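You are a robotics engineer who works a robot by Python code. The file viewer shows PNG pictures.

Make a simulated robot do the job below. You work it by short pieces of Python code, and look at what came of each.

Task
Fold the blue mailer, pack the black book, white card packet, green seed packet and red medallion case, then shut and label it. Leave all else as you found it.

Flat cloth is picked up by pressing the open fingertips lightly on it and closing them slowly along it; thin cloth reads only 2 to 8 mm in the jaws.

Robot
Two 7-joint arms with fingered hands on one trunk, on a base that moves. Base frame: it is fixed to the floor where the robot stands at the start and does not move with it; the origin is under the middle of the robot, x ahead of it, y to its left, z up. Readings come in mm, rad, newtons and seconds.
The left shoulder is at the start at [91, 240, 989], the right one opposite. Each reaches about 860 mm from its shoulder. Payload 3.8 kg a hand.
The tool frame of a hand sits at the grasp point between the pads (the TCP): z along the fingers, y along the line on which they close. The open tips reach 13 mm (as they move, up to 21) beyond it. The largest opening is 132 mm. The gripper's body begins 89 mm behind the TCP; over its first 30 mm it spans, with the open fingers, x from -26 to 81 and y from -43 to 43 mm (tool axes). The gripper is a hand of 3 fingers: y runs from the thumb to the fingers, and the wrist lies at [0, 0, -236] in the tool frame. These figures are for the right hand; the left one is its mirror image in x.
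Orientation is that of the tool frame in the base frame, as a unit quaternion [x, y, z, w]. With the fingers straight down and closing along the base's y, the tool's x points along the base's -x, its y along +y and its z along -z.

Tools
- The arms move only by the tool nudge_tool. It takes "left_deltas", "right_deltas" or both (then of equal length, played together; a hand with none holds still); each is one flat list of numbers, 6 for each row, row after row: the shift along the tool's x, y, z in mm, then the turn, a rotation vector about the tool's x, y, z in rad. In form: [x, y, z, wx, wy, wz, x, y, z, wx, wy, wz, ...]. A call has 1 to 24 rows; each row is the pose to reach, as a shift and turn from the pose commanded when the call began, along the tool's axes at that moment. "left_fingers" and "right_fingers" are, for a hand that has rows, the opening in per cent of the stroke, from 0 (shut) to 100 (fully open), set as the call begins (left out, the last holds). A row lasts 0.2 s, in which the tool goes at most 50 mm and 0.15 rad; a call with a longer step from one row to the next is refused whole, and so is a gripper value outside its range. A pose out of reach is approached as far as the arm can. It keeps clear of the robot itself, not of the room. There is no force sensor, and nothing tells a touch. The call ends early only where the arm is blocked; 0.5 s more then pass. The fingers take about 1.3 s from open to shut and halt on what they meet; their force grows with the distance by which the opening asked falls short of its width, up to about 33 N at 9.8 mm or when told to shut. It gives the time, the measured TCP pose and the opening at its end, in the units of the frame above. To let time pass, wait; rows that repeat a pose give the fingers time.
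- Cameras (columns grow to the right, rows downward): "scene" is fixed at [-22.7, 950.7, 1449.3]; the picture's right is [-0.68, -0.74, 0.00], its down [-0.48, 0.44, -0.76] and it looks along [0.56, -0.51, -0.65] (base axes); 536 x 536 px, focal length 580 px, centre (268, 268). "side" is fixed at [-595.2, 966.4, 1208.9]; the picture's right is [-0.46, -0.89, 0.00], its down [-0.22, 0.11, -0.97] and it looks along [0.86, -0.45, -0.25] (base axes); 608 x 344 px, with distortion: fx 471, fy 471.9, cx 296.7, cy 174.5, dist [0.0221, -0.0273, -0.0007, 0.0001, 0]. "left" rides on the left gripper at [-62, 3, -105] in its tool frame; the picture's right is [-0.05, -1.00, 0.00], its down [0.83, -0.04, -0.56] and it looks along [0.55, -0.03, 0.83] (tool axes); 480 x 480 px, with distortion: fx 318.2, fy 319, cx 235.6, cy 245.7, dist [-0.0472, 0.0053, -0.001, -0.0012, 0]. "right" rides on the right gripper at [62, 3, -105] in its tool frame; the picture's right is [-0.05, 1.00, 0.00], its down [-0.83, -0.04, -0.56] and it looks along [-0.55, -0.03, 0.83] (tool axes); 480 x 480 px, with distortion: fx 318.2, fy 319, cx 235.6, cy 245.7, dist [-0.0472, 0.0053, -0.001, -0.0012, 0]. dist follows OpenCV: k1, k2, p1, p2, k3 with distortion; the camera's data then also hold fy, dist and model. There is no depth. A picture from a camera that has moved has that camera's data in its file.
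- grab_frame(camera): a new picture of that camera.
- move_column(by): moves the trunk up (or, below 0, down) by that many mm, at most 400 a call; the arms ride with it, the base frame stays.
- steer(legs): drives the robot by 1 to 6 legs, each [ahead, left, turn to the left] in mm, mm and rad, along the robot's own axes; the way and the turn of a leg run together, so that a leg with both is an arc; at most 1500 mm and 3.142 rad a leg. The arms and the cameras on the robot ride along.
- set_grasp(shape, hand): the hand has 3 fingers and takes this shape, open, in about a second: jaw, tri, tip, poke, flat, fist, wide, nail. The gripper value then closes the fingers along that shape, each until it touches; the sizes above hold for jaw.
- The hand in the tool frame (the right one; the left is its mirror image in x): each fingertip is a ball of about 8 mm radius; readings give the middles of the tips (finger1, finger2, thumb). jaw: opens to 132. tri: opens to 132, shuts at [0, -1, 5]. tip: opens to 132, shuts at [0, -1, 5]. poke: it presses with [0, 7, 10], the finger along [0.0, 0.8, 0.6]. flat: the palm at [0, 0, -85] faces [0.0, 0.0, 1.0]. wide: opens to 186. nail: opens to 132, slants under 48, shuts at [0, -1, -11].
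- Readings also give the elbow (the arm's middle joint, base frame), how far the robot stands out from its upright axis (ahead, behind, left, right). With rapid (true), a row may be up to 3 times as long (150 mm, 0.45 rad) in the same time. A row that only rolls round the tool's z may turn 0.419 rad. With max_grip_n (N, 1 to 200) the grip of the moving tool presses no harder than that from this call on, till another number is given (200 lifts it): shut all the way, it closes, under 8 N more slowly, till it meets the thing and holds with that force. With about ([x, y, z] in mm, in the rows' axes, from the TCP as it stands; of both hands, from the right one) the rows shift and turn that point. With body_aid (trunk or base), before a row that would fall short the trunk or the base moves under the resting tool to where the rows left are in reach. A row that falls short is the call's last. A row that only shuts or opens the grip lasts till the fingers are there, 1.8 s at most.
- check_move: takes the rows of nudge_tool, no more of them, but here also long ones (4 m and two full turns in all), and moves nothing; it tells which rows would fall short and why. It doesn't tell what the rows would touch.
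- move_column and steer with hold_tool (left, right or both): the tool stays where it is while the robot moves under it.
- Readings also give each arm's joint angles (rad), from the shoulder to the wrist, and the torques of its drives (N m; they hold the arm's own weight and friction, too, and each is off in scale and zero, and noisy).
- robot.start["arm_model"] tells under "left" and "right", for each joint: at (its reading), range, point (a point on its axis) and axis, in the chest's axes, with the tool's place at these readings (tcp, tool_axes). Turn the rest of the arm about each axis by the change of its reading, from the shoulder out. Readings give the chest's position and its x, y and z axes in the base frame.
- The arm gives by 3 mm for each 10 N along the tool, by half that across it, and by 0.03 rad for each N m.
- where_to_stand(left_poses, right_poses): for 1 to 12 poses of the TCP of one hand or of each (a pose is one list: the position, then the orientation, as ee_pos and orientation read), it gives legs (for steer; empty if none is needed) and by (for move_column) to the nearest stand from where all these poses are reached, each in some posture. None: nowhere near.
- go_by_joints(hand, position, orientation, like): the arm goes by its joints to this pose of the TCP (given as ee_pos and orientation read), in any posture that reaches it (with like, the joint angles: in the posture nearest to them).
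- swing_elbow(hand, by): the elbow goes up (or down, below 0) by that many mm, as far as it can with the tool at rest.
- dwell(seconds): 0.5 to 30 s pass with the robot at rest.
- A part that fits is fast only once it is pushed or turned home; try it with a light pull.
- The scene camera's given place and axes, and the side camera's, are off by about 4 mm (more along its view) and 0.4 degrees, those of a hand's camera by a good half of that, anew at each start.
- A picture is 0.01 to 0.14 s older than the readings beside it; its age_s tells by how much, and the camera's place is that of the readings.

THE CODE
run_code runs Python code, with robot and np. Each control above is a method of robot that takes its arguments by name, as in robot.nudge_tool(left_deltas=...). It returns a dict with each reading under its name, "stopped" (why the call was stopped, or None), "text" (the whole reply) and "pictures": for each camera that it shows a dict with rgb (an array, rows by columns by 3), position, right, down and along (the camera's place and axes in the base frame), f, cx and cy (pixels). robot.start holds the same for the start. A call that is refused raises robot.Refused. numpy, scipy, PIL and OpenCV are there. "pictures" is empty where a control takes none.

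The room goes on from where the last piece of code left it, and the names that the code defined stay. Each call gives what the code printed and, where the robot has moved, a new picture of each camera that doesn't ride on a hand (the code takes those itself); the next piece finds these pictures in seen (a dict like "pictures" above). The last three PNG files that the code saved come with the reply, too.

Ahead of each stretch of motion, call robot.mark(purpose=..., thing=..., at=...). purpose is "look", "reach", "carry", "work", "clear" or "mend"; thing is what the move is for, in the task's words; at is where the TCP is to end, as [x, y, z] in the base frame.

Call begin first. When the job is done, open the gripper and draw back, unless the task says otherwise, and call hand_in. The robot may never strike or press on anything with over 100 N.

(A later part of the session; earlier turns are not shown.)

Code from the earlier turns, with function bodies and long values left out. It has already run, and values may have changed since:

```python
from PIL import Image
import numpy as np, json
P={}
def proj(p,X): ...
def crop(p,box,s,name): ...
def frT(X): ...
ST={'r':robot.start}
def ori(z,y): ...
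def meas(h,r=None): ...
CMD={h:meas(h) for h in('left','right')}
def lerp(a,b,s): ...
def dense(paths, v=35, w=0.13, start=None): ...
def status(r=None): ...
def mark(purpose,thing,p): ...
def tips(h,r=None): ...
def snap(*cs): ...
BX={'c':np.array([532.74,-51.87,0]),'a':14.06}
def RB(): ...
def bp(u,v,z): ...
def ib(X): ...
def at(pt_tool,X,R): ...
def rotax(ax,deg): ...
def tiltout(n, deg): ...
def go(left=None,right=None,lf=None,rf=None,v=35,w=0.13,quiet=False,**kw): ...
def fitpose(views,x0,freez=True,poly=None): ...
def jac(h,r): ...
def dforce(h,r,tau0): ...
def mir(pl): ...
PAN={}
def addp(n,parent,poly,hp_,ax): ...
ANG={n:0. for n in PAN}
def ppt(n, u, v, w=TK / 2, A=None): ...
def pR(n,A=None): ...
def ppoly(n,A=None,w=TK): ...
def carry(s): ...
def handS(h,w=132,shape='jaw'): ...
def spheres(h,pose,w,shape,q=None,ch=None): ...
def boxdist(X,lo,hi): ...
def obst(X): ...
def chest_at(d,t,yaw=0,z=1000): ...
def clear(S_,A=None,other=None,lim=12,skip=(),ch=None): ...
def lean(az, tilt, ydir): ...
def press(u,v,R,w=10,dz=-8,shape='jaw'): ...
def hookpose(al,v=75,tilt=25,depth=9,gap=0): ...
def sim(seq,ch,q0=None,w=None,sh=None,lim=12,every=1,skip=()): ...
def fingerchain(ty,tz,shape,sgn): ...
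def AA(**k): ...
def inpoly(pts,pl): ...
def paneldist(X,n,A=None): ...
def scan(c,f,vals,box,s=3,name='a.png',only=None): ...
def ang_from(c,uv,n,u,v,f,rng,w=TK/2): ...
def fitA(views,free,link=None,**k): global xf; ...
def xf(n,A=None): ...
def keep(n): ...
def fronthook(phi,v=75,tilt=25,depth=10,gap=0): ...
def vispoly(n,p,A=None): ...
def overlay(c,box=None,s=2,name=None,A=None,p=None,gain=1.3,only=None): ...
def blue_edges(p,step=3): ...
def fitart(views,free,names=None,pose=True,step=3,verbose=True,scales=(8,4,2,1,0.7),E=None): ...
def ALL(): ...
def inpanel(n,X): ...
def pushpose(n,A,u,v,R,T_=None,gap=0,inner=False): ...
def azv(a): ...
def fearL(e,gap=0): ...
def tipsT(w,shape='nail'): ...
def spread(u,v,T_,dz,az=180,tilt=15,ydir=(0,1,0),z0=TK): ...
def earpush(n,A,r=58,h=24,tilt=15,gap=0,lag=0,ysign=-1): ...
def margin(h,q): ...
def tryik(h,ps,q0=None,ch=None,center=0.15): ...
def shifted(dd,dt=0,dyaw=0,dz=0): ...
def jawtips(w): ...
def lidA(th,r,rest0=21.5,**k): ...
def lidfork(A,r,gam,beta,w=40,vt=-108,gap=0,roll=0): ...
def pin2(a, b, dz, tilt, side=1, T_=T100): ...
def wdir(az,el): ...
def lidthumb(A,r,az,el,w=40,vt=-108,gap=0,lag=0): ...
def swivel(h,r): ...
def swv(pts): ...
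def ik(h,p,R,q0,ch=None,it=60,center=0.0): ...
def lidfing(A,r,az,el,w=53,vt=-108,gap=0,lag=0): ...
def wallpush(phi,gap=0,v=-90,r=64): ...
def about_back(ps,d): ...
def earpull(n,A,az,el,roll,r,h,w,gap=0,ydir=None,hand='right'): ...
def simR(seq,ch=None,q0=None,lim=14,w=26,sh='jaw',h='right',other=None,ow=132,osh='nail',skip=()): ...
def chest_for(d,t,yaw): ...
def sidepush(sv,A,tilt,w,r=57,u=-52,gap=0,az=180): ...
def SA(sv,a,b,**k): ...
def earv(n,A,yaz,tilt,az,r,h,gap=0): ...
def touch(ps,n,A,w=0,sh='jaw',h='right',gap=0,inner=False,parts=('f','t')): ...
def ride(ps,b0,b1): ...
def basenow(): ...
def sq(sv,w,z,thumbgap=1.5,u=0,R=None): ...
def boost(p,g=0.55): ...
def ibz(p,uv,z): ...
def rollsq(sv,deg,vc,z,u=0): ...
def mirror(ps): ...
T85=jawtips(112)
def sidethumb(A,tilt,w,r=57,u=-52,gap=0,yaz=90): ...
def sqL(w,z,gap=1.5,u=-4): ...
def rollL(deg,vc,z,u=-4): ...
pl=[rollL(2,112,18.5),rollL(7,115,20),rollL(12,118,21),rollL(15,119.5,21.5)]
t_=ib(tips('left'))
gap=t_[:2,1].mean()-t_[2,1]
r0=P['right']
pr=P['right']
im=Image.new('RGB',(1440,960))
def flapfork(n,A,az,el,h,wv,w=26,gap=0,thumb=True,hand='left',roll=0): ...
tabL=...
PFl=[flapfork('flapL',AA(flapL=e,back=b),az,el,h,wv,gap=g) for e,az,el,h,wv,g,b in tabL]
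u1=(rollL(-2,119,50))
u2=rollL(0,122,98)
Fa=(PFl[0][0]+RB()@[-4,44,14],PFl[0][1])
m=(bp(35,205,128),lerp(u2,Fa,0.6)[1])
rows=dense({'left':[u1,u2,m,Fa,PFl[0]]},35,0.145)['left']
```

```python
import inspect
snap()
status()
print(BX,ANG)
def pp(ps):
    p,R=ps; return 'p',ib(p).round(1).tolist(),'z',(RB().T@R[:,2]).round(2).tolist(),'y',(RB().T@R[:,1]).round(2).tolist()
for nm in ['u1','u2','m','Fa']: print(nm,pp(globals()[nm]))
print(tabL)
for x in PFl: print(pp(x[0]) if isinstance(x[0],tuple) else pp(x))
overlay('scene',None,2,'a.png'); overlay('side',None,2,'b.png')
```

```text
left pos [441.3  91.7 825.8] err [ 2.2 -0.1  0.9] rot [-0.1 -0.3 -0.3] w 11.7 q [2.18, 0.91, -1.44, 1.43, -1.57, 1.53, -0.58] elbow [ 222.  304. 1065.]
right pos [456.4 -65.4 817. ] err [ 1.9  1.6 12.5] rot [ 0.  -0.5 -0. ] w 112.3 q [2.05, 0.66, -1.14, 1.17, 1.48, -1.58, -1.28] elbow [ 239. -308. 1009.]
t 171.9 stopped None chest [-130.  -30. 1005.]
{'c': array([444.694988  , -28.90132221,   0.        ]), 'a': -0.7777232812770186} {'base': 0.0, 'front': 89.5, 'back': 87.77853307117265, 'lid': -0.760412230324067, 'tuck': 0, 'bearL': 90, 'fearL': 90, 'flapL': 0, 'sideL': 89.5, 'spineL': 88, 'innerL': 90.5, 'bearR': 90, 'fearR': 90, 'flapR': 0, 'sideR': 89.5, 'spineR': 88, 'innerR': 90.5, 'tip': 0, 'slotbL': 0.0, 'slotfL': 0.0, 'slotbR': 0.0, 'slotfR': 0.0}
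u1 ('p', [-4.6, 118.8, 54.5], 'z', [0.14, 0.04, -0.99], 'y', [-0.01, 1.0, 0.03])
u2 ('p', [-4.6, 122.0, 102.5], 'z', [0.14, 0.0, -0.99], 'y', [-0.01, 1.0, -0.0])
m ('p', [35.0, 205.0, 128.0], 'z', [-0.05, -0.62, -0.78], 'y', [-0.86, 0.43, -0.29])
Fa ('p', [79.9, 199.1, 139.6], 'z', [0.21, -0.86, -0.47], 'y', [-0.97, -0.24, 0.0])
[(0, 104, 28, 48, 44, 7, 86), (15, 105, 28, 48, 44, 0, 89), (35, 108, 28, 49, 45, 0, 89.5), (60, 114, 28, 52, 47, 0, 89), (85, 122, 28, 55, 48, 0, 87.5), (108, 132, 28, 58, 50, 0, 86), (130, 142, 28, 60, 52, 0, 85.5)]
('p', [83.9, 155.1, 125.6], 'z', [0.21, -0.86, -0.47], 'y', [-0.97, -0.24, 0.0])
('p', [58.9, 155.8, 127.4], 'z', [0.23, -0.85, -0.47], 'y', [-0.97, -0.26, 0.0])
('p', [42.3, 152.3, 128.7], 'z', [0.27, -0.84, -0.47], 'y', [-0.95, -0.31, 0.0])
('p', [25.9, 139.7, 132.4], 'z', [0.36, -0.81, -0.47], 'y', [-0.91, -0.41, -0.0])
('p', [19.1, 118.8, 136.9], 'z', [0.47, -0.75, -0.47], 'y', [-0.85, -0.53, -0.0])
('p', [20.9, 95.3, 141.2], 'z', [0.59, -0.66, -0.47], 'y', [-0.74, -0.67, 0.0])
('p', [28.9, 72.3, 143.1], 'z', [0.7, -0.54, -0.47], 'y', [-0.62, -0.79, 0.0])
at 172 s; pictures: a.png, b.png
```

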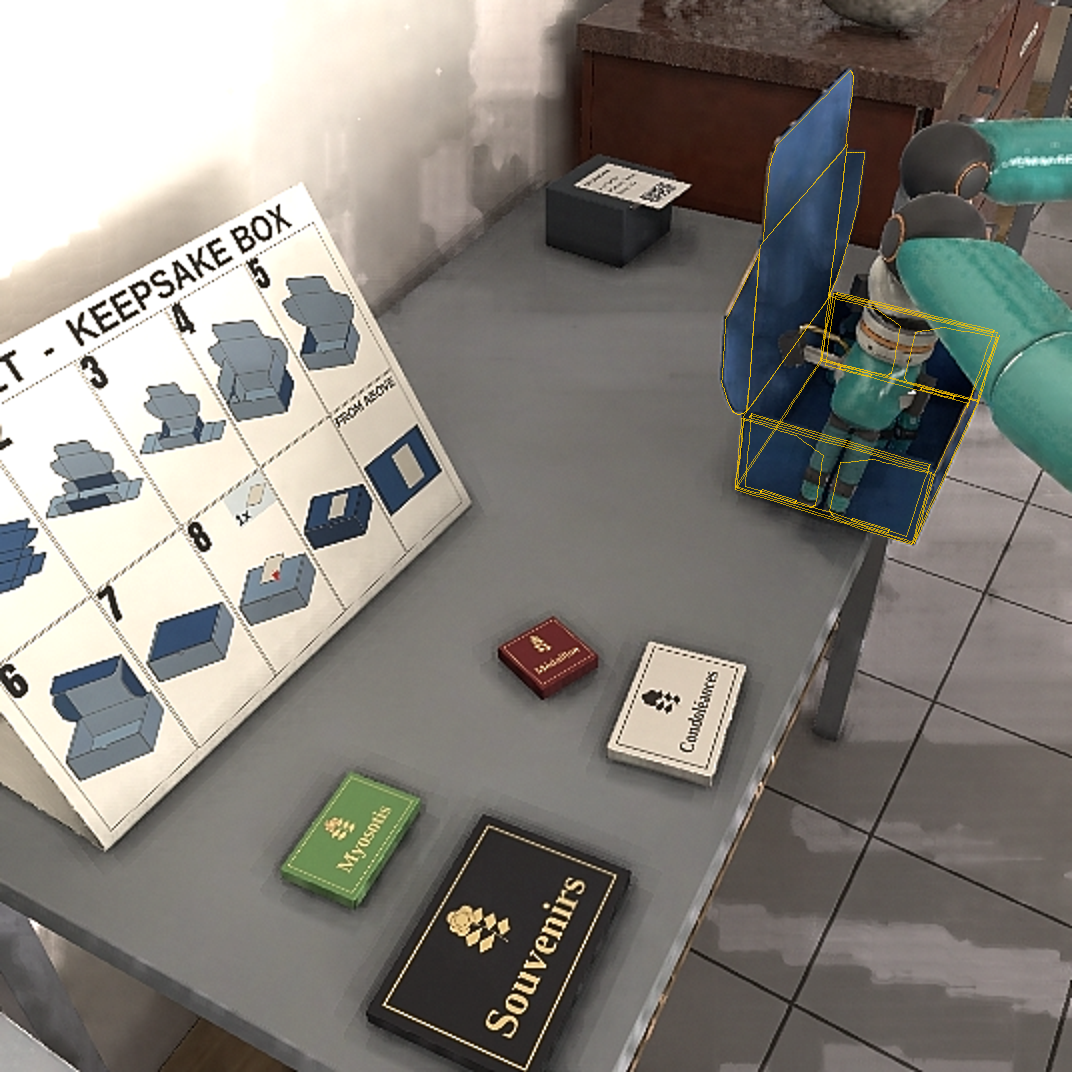

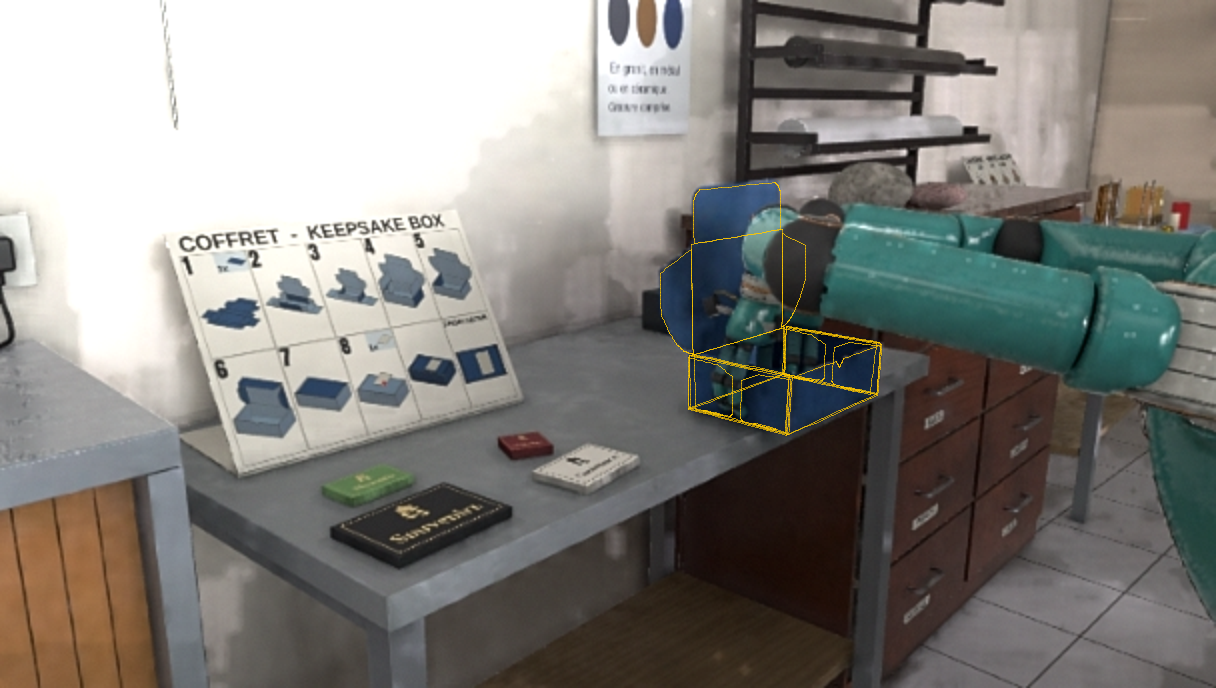

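```python
print({n:(PAN[n]['poly'].round(1).tolist() if 'poly' in PAN[n] else list(PAN[n].keys())) for n in ['lid','flapL','tuck']})
tabL=[(0, 104, 28, 48, 44, 7, 87), (15, 105, 28, 48, 44, 0, 89), (35, 107, 28, 49, 45, 0, 89.5), (60, 111, 28, 52, 47, 0, 89), (85, 116, 28, 55, 48, 0, 87.5), (108, 122, 28, 58, 50, 0, 86), (130, 128, 28, 60, 52, 0, 85.5)]
AF=[AA(flapL=t[0],back=t[6],lid=0) for t in tabL]
PFl=[flapfork('flapL',A,t[1],t[2],t[3],t[4],gap=t[5]) for t,A in zip(tabL,AF)]
A0=AA()
q=simR([(u1,A0),(u2,A0),(m,A0),(Fa,A0)]+list(zip(PFl,AF)),h='left',ow=112,osh='jaw',lim=16)
for x in PFl: print(pp(x))
```

```text
{'lid': [[156.3, -113.0], [310.0, -113.0], [310.0, 113.0], [156.3, 113.0]], 'flapL': [[158.5, 113.0], [303.0, 113.0], [278.9, 180.4], [223.6, 180.4], [196.7, 164.3], [177.3, 148.5], [165.7, 133.8], [159.5, 120.0]], 'tuck': [[310.0, -106.8], [368.0, -106.3], [376.0, -101.2], [381.5, -92.0], [381.5, 92.0], [376.0, 101.2], [368.0, 106.3], [310.0, 106.8]]}
0 ok m0.60 j6 q7 -0.6 elb [ 210.  305. 1111.] cab 479 ['f2-bearL 11', 'f2-fearL 10', 'f2-sideL 8', 'f2-spineL 15', 't2-innerL 9']
1 ok m0.52 j1 q7 -0.7 elb [ 201.  308. 1135.] cab 483 []
2 ok m0.46 j6 q7 -0.4 elb [ 198.  345. 1094.] cab 603 []
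3 ok m0.80 j6 q7 0.1 elb [ 181.  386. 1066.] cab 594 []
4 ok m0.82 j1 q7 0.1 elb [ 187.  378. 1063.] cab 550 ['t2-flapL 7']
5 ok m0.80 j1 q7 0.2 elb [ 166.  403. 1073.] cab 551 ['t2-flapL 0']
6 ok m0.78 j1 q7 0.2 elb [ 150.  420. 1080.] cab 548 ['t2-flapL 0']
7 ok m0.73 j1 q7 0.3 elb [ 132.  434. 1090.] cab 536 ['t2-flapL 0']
8 ok m0.68 j1 q7 0.5 elb [ 125.  437. 1099.] cab 515 ['t2-flapL 0']
9 ok m0.64 j1 q7 0.8 elb [ 127.  433. 1105.] cab 491 ['t2-flapL 0']
10 ok m0.63 j1 q7 1.4 elb [ 137.  422. 1109.] cab 467 ['t2-flapL 0']
('p', [81.1, 155.1, 126.3], 'z', [0.21, -0.86, -0.47], 'y', [-0.97, -0.24, 0.0])
('p', [58.3, 155.8, 127.4], 'z', [0.23, -0.85, -0.47], 'y', [-0.97, -0.26, 0.0])
('p', [41.6, 152.7, 128.5], 'z', [0.26, -0.84, -0.47], 'y', [-0.96, -0.29, -0.0])
('p', [24.9, 140.8, 132.0], 'z', [0.32, -0.82, -0.47], 'y', [-0.93, -0.36, -0.0])
('p', [17.5, 121.0, 136.3], 'z', [0.39, -0.79, -0.47], 'y', [-0.9, -0.44, 0.0])
('p', [18.2, 98.7, 140.6], 'z', [0.47, -0.75, -0.47], 'y', [-0.85, -0.53, -0.0])
('p', [25.0, 76.6, 142.6], 'z', [0.54, -0.7, -0.47], 'y', [-0.79, -0.62, -0.0])
at 172 s; pictures: none, as the robot has not moved
```

```python
mark('reach','left lid flap of the blue mailer',PFl[0][0])
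go(left=[CMD['left']],lf=20,quiet=True)
go(left=[u1,u2,m,Fa],v=[20,35,45,45],w=0.15)
snap(); keep('Fa') if 'keep' in globals() and len(inspect.signature(keep).parameters)>=1 else None
overlay('scene',(330,20,536,290),4,'a.png'); overlay('left',None,2,'b.png'); overlay('right',None,2,'c.png')
```

```text
left pos [526.9 169.4 941.6] err [-0.3  0.3  2. ] rot [ 0.1  0.  -0.1] w 27.4 q [1.88, 1.14, -1.04, 0.87, -0.65, 1.29, 0.31] elbow [ 182.  387. 1016.]
right pos [455.6 -66.  817.3] err [ 1.1  1.  12.8] rot [ 0.  -0.5 -0. ] w 113.2 q [2.05, 0.66, -1.14, 1.17, 1.48, -1.58, -1.28] elbow [ 239. -304. 1014.]
t 177.7 stopped None chest [-130.  -30. 1006.]
at 178 s; pictures: scene, side, a.png, b.png, c.png
```

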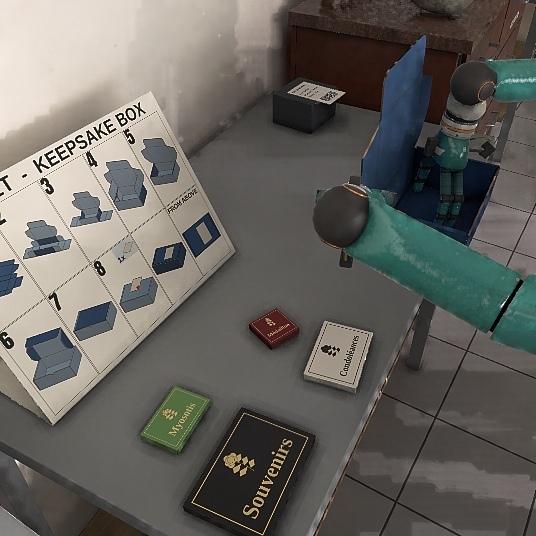

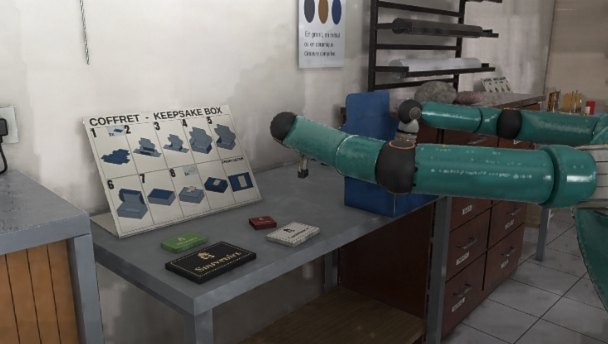

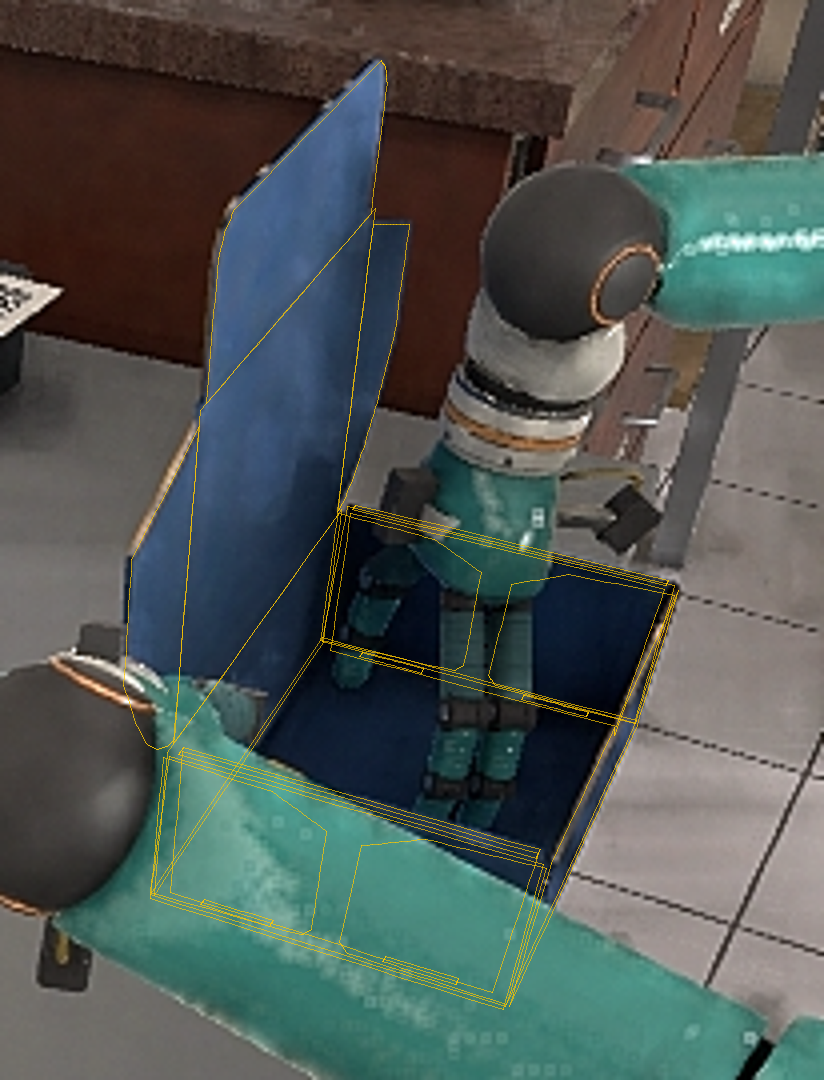

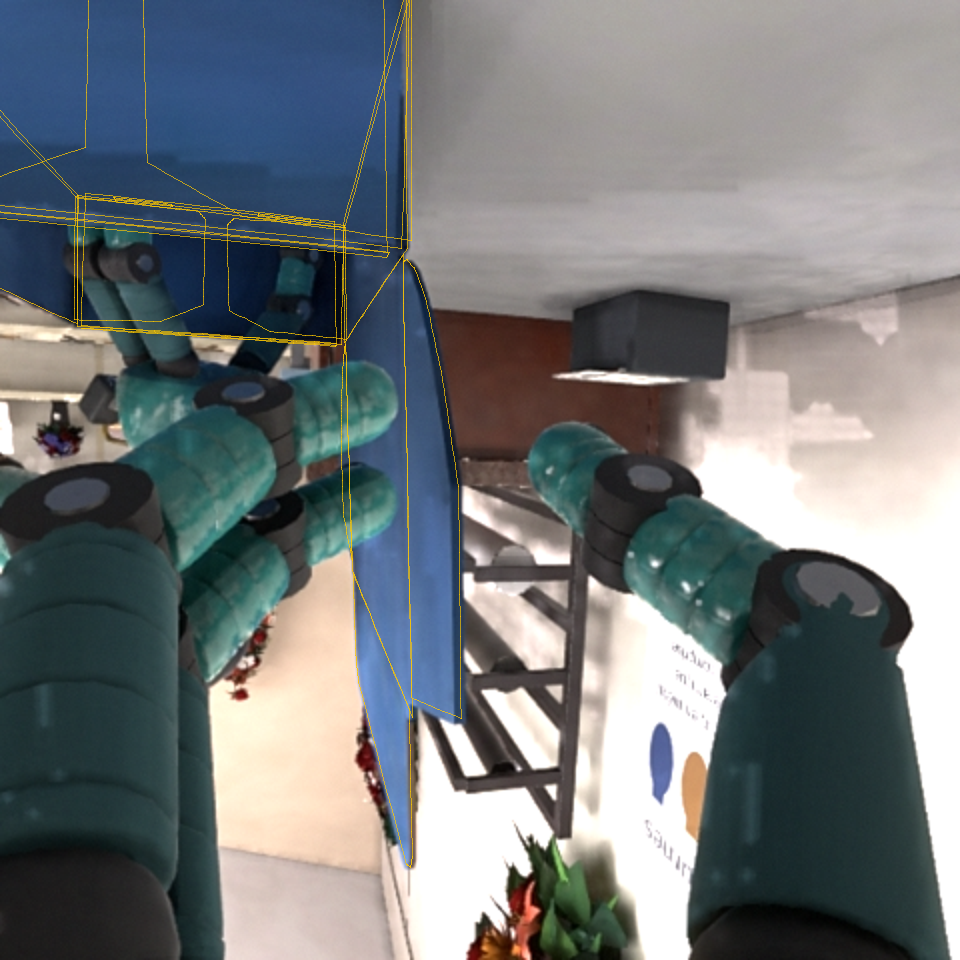

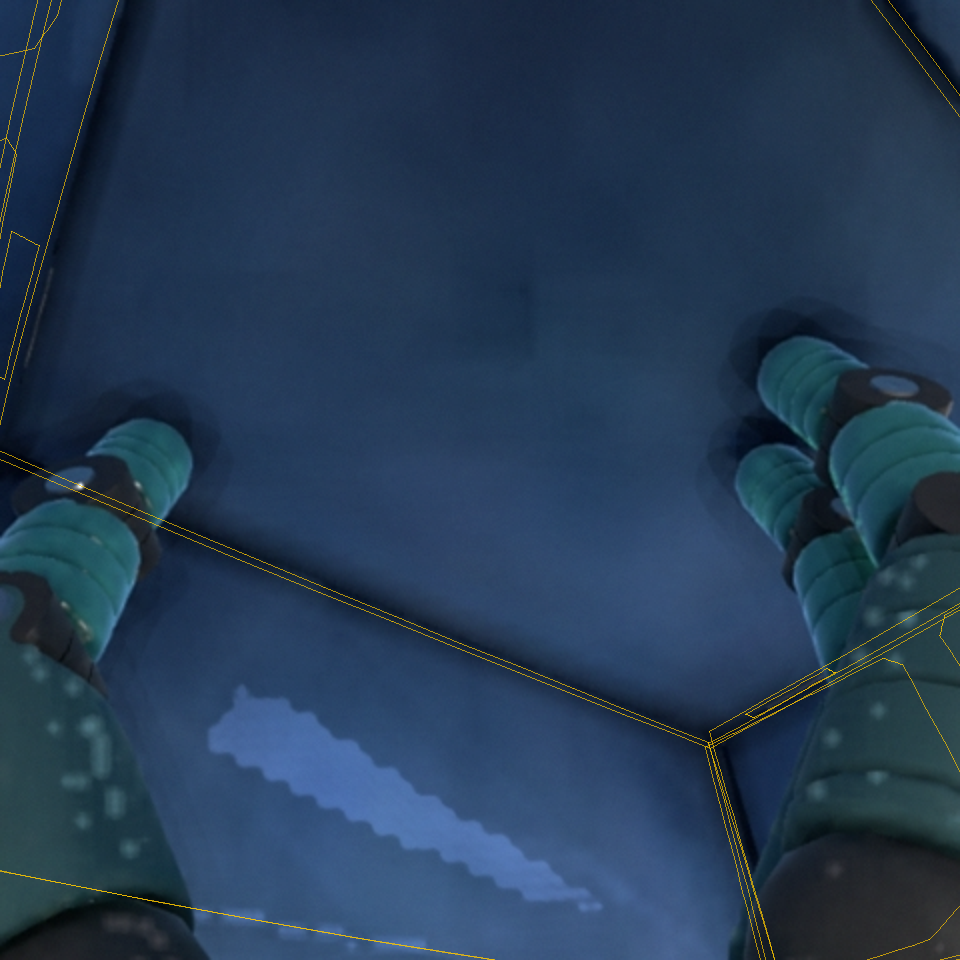

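```python
go(left=[PFl[0]],v=25,quiet=True)
mark('work','left lid flap of the blue mailer',PFl[-1][0])
go(left=PFl[1:4],v=10)
snap(); ANG['flapL']=55
fitart([P['scene'],P['side'],P['left']],['back','lid','flapL'],names=['lid','tuck','flapL','flapR','back','sideL'],pose=False)
overlay('scene',(330,20,536,290),4,'a.png'); overlay('left',None,2,'b.png'); overlay('side',(280,60,480,240),5,'c.png')
```

```text
left pos [472.8 113.8 932.4] err [1.3 2.2 0.4] rot [ 0.2 -0.   0.2] w 25.6 q [1.78, 1.36, -1.06, 1.49, -0.74, 0.84, 0.63] elbow [ 134.  445. 1024.]
right pos [455.  -65.8 816.9] err [ 0.5  1.1 12.4] rot [-0.1 -0.3  0.3] w 112.6 q [2.05, 0.66, -1.14, 1.17, 1.48, -1.58, -1.29] elbow [ 239. -304. 1014.]
t 180.7 stopped None chest [-130.  -30. 1006.]
box [444.7 -28.9] -0.78 {'back': 92.1, 'lid': 5.8, 'flapL': 34.3} med 1.68
at 181 s; pictures: scene, side, a.png, b.png, c.png
```

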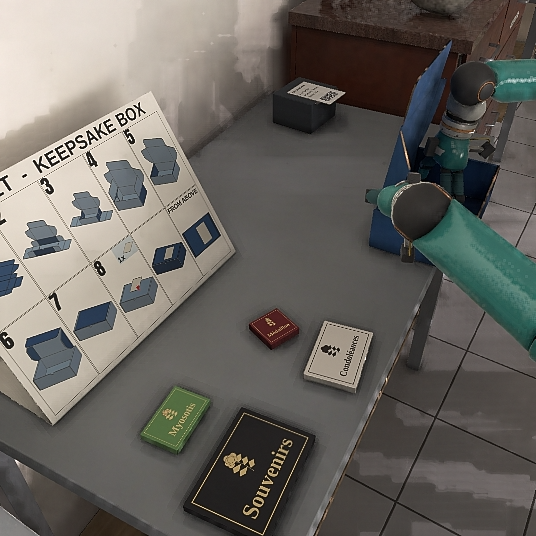

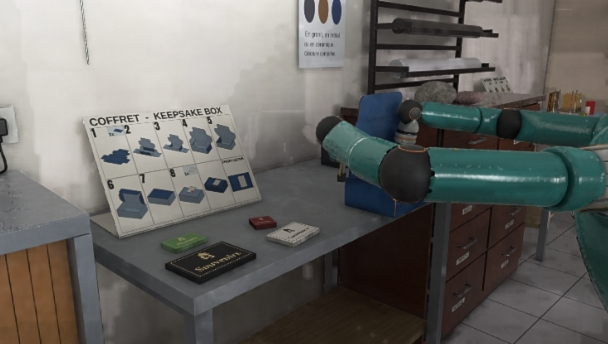

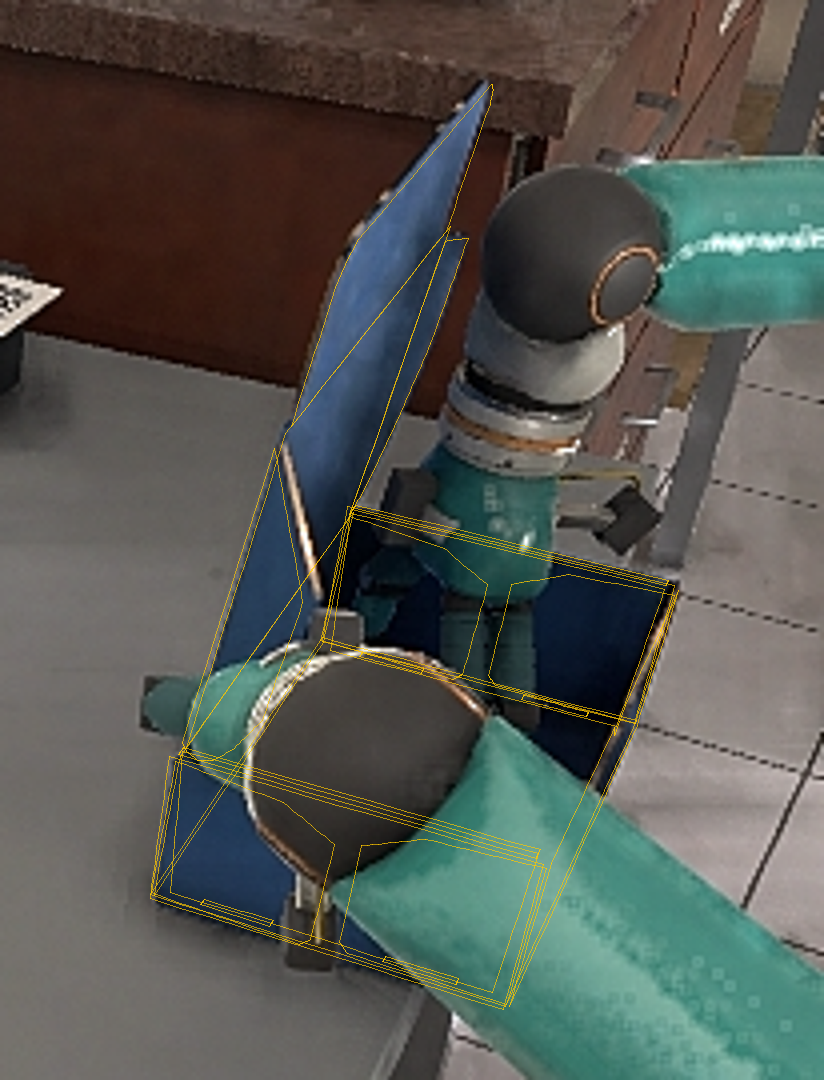

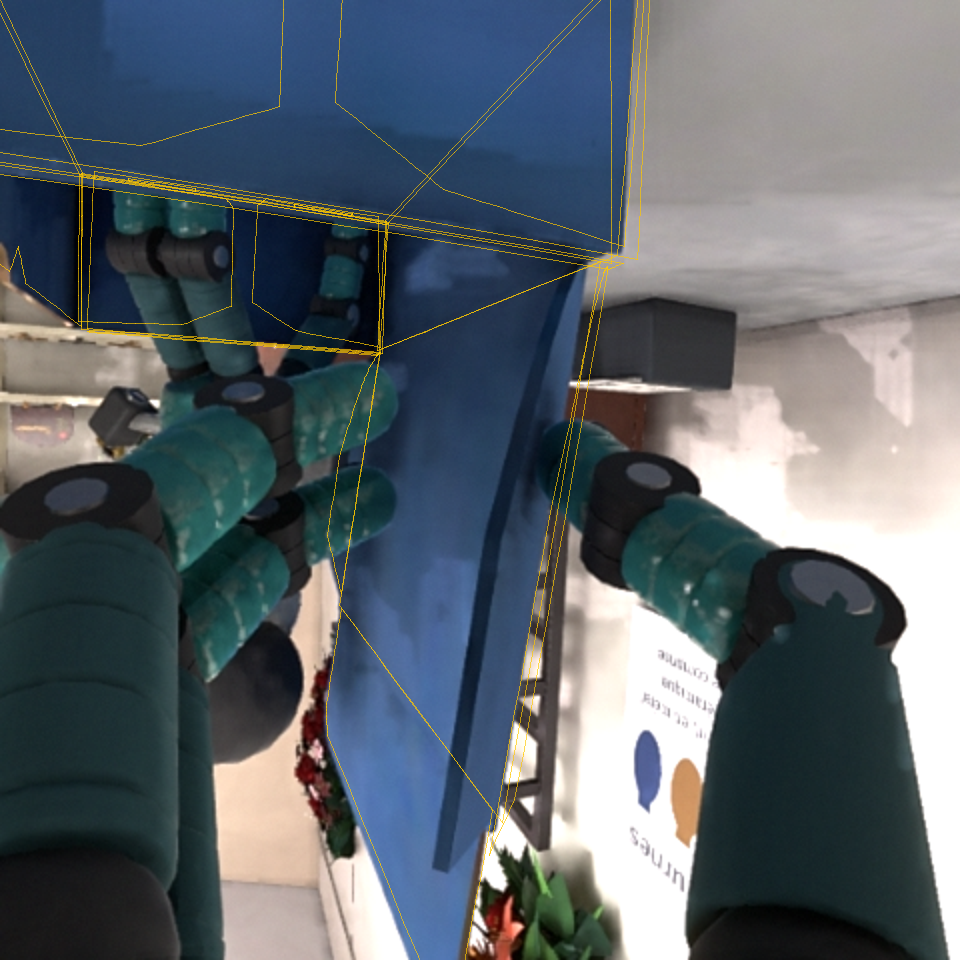

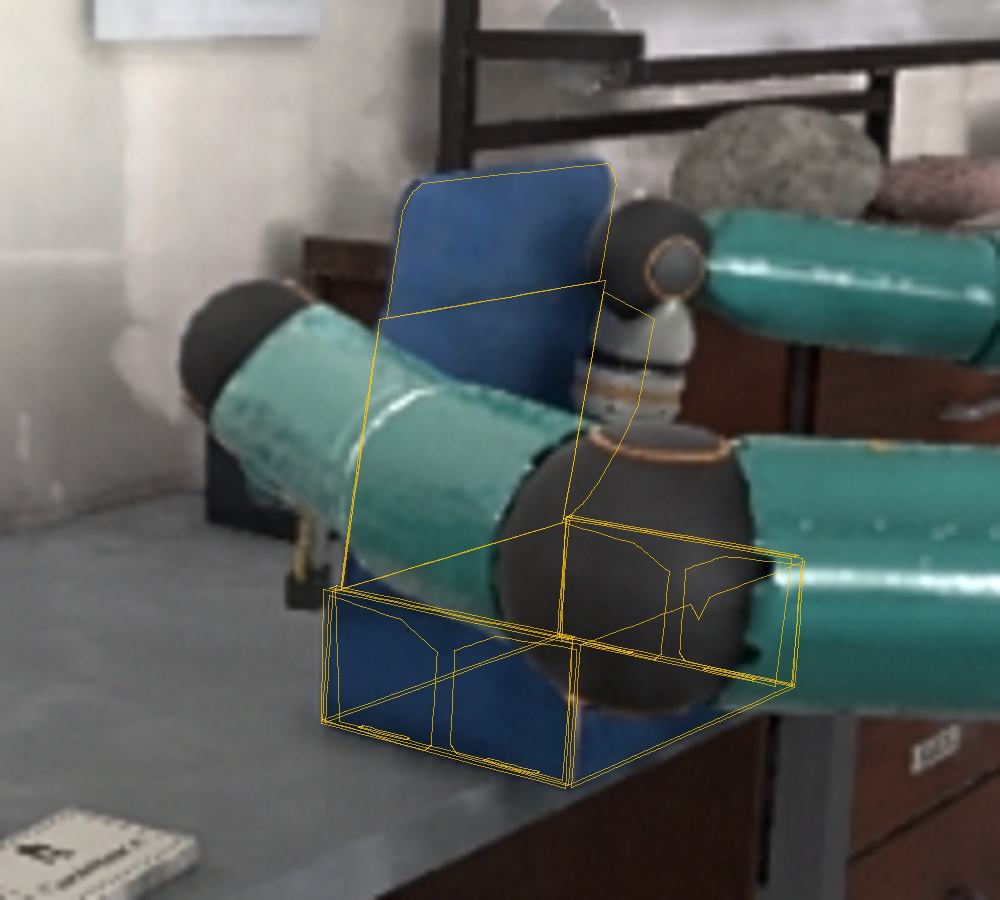

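```python
ANG['flapL']=43
fitart([P['scene'],P['side'],P['left']],['back','lid','flapL'],pose=True,scales=(3,2,1,.7))
go(left=PFl[4:],v=12)
snap(); ANG['flapL']=125; ANG['lid']=0; ANG['back']=87
fitart([P['scene'],P['side'],P['left']],['back','lid','flapL'],pose=True)
overlay('scene',(330,20,536,290),4,'a.png'); overlay('left',None,2,'b.png'); overlay('side',(280,60,480,240),5,'c.png')
```

```text
box [442.8 -28.3] -0.39 {'back': 93.0, 'lid': 4.0, 'flapL': 35.8} med 0.85
left pos [470.7  48.7 943.5] err [-0.   1.3  0.9] rot [ 0.2 -0.1  0.3] w 24.9 q [2.12, 1.38, -1.48, 1.82, -1.37, 0.39, 1.55] elbow [ 140.  430. 1078.]
right pos [456.8 -66.2 817.6] err [ 2.3  0.8 13.1] rot [ 0.4  0.1 -0.3] w 112.1 q [2.04, 0.66, -1.14, 1.16, 1.48, -1.58, -1.29] elbow [ 239. -305. 1012.]
t 182.4 stopped None chest [-131.  -31. 1008.]
box [446.5 -35.3] -3.56 {'back': 92.6, 'lid': -4.5, 'flapL': 113.3} med 0.5
at 182 s; pictures: scene, side, a.png, b.png, c.png
```

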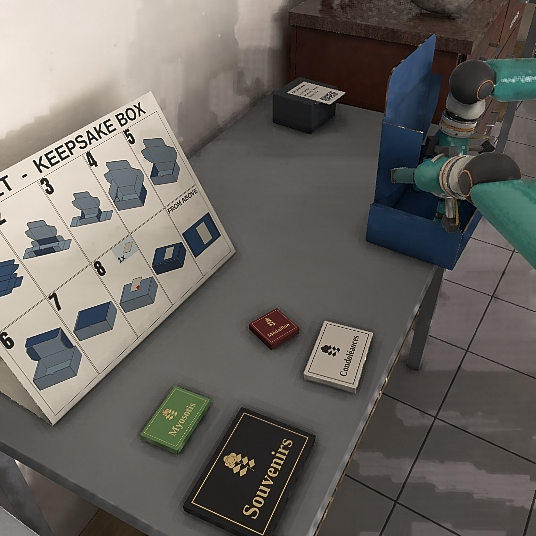

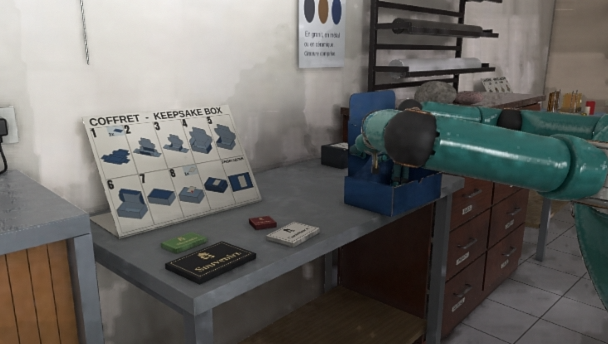

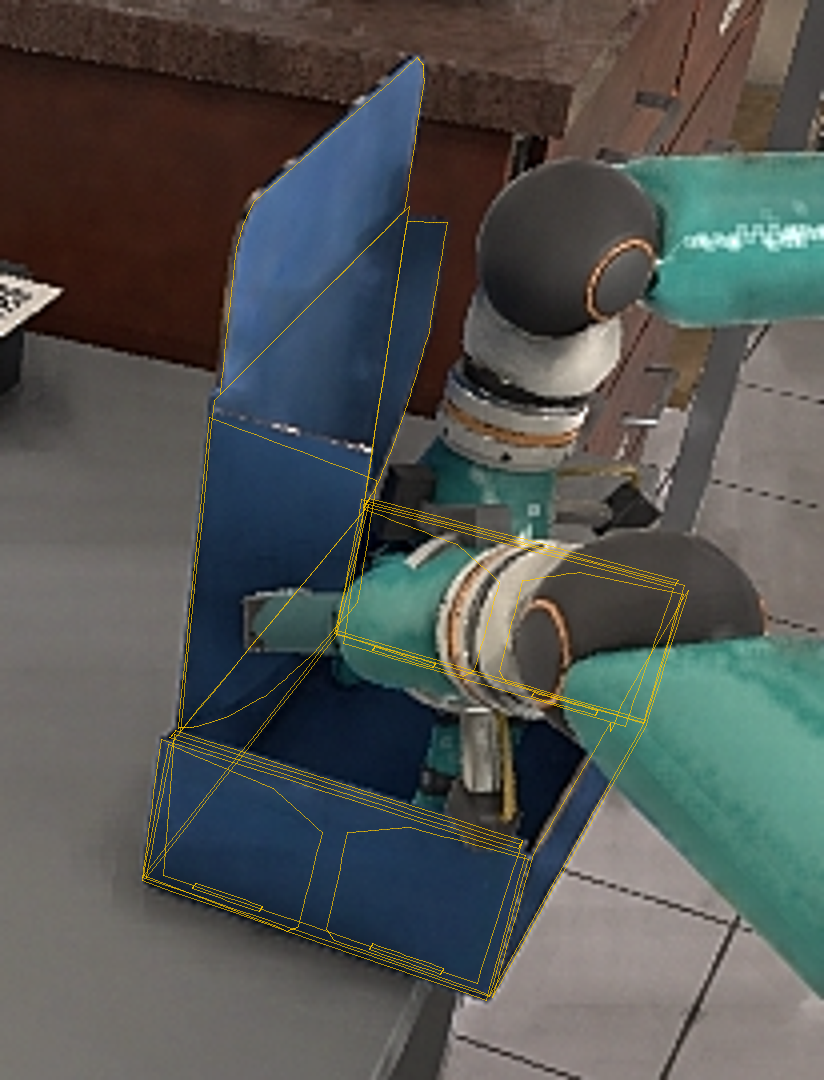

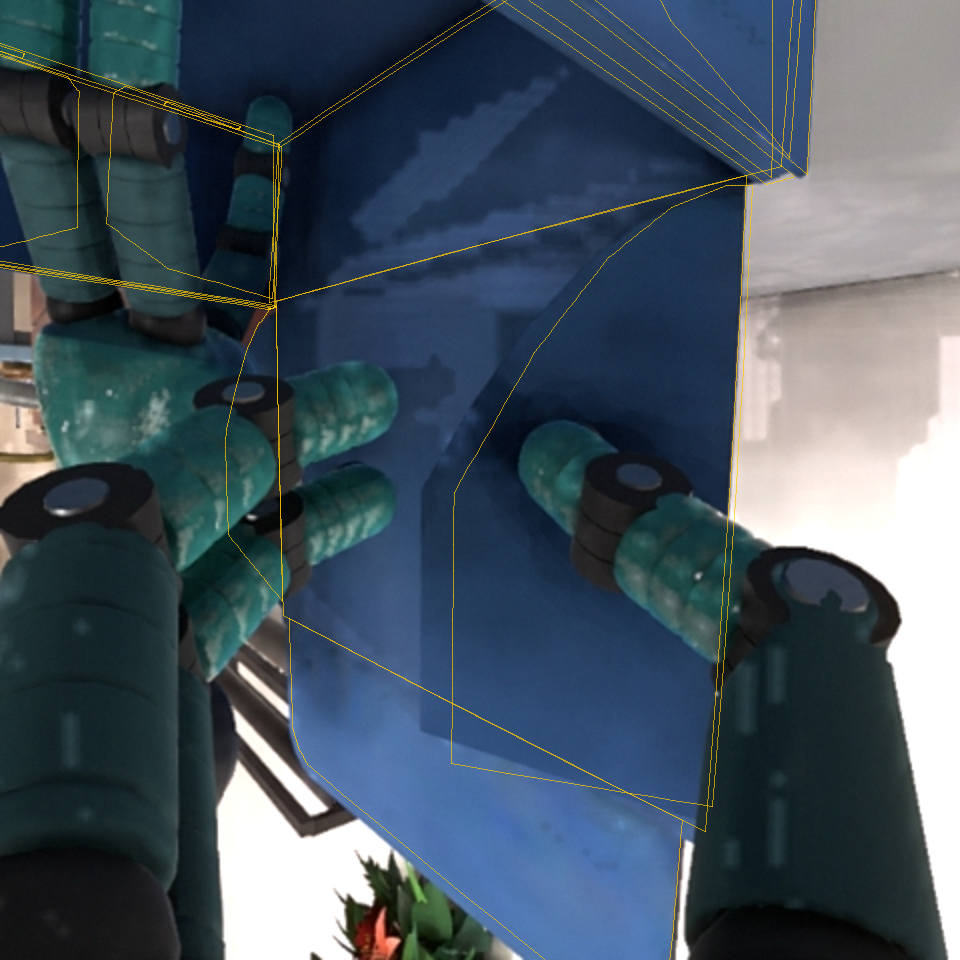

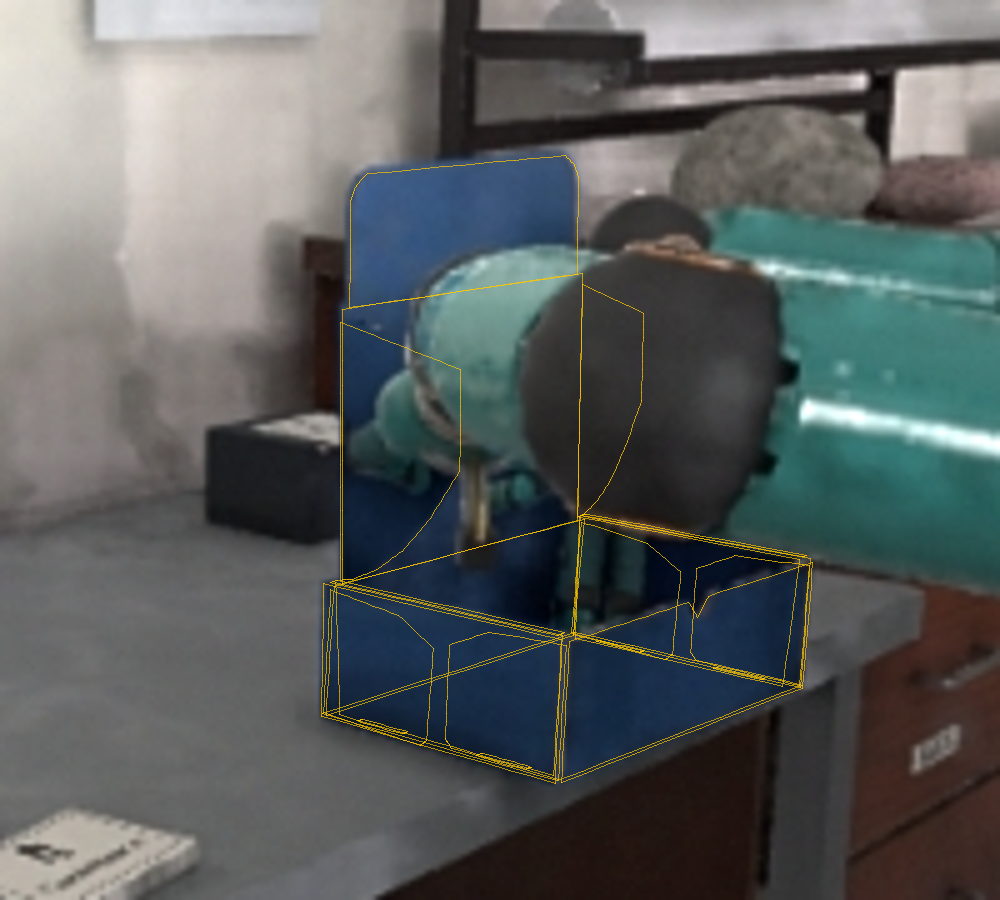

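```python
for th in range(110,135,3):
    A=AA(flapL=th)
    a=proj(P['left'],frT(np.array([ppt('flapL',278.9,180.4,0,A),ppt('flapL',223.6,180.4,0,A)])))
    b=proj(P['scene'],frT(np.array([ppt('flapL',278.9,180.4,1.2,A)])))
    print(th,((a+.5)*2).round().tolist(),((b+.5-[330,20])*4).round().tolist())
print(ib(tips('left')).round(1), ib(tips('right')).round(1))
print(inpanel(tips('left')[2],'flapL',AA(flapL=120)) if False else '')
print(paneldist(tips('left'),'flapL',AA(flapL=120)))
```

```text
110 [[459.0, 774.0], [462.0, 495.0]] [[377.0, 483.0]]
113 [[452.0, 765.0], [455.0, 493.0]] [[377.0, 479.0]]
116 [[447.0, 756.0], [449.0, 491.0]] [[376.0, 475.0]]
119 [[443.0, 747.0], [445.0, 489.0]] [[375.0, 471.0]]
122 [[440.0, 739.0], [442.0, 487.0]] [[373.0, 467.0]]
125 [[438.0, 731.0], [440.0, 485.0]] [[371.0, 463.0]]
128 [[437.0, 724.0], [439.0, 483.0]] [[368.0, 459.0]]
131 [[437.0, 717.0], [438.0, 481.0]] [[365.0, 455.0]]
134 [[437.0, 710.0], [439.0, 480.0]] [[362.0, 451.0]]
[[  2.8  73.2 130.2]
 [  9.3  63.6 151.8]
 [ 35.9  96.  141.6]] [[-36.2   9.   12.6]
 [-19.7  27.1  14.5]
 [ 55.4 -80.4  13. ]]
[24.28477812 18.97104869  5.54817196]
at 182 s; pictures: none, as the robot has not moved
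```

```python
A=AA(flapL=137)
pF=flapfork('flapL',A,131,28,61,52)
print(pp(pF),pp(CMD['left']),pp(meas('left')))
simR([(pF,A)],h='left',ow=112,osh='jaw',lim=16)
go(left=[pF],v=8)
snap(); ANG['flapL']=133
fitart([P['scene'],P['side'],P['left']],['back','lid'],pose=True,scales=(4,2,1,.7))
def flapang(h,n,k=2):
    X=inpanel('lid',tips(h)[k]); sv=1 if n[-1]=='L' else -1; a=X[1]*sv-113; b=X[2]-1.2; return np.degrees(np.arctan2(b,a)+np.arcsin(9/np.hypot(a,b))),X
print(flapang('left','flapL'))
overlay('scene',(330,20,536,290),4,'a.png'); overlay('left',None,2,'b.png')
```

```text
('p', [16.9, 70.1, 141.7], 'z', [0.58, -0.67, -0.47], 'y', [-0.75, -0.66, 0.0]) ('p', [19.0, 84.0, 142.6], 'z', [0.58, -0.67, -0.47], 'y', [-0.76, -0.65, 0.0]) ('p', [18.9, 85.4, 143.5], 'z', [0.58, -0.66, -0.47], 'y', [-0.75, -0.66, -0.0])
0 ok m0.64 j1 q7 1.6 elb [ 142.  415. 1110.] cab 454 ['t2-flapL 0']
left pos [466.5  35.9 943.6] err [-1.2  2.4  1.9] rot [ 0.1 -0.2  0.1] w 26.0 q [2.15, 1.36, -1.5, 1.84, -1.46, 0.38, 1.66] elbow [ 146.  424. 1081.]
right pos [456.3 -66.2 817. ] err [ 1.8  0.8 12.5] rot [ 0.  -0.2 -0.3] w 112.4 q [2.04, 0.66, -1.14, 1.16, 1.48, -1.58, -1.28] elbow [ 239. -305. 1012.]
t 183.3 stopped None chest [-131.  -31. 1008.]
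box [446.7 -34.7] -3.57 {'back': 92.3, 'lid': -4.9} med 0.48
(np.float64(131.34502492875217), array([218.2,  84.6,  47.1]))
at 183 s; pictures: scene, side, a.png, b.png
```

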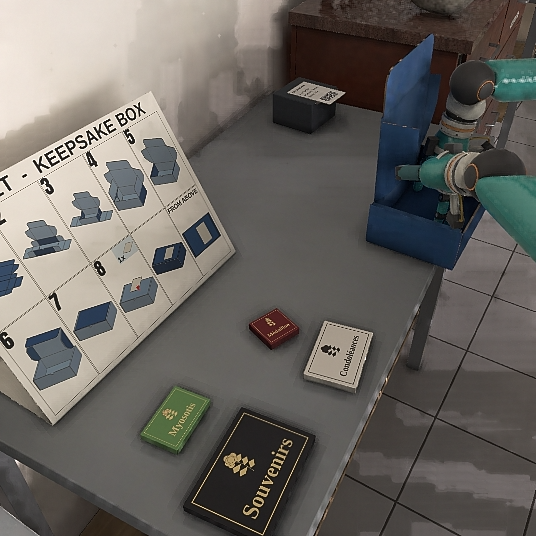

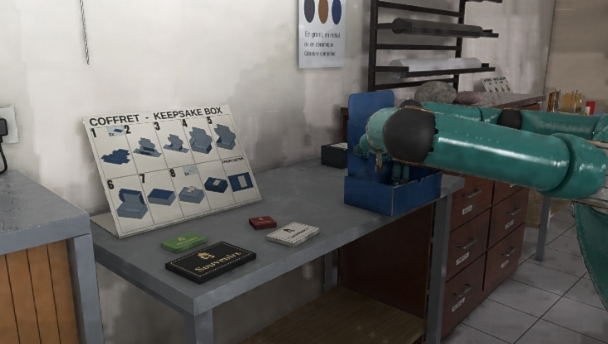

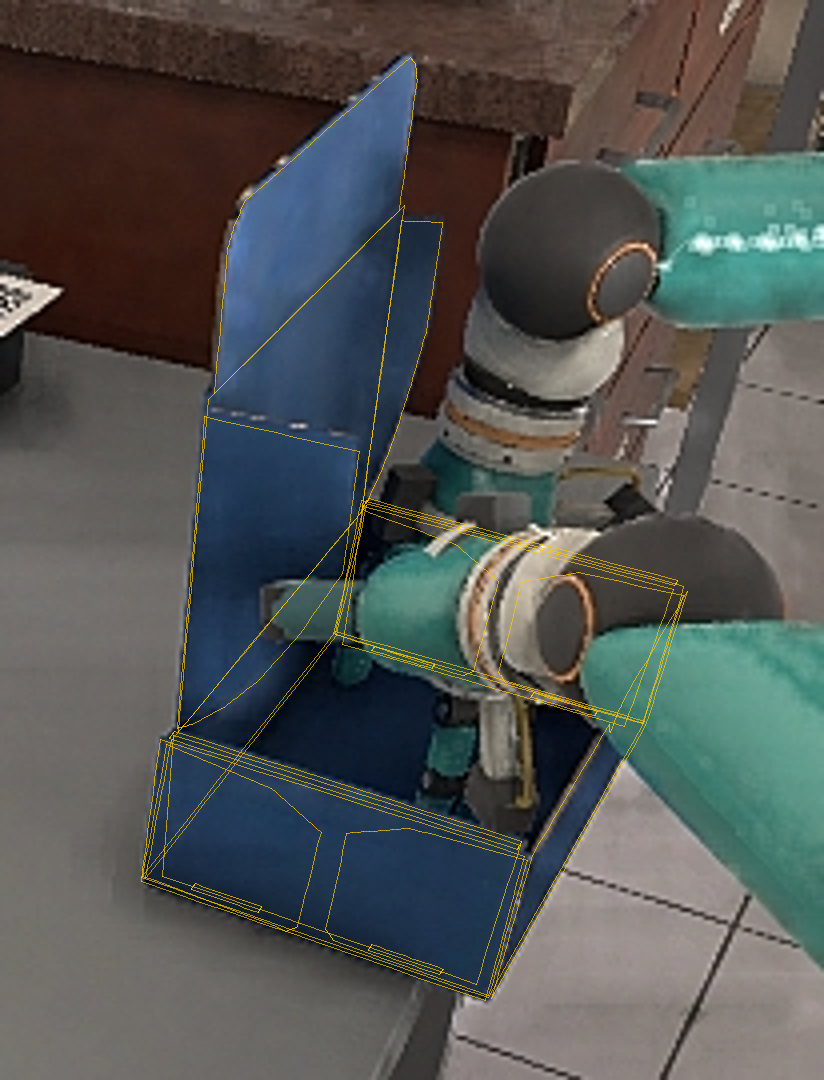

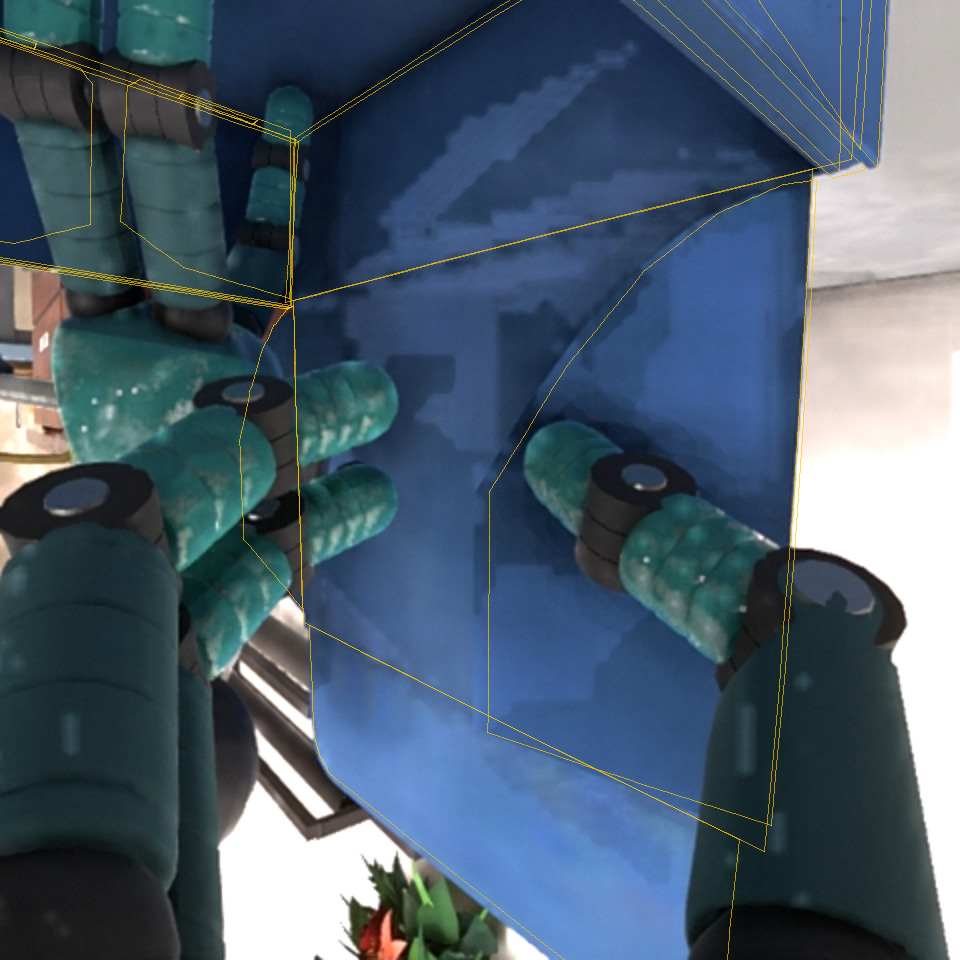

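```python
print(ST['r']['stands out']); print(pp(CMD['right']), T85)
```

```text
[695.0, 289.0, 531.0, 347.0]
('p', [9.8, -31.7, 4.5], 'z', [0.08, 0.09, -0.99], 'y', [-0.66, 0.75, 0.02]) [[ 12.   64.    4.8]
 [-12.   64.    4.8]
 [  0.  -65.    4. ]]
at 183 s; pictures: none, as the robot has not moved
```

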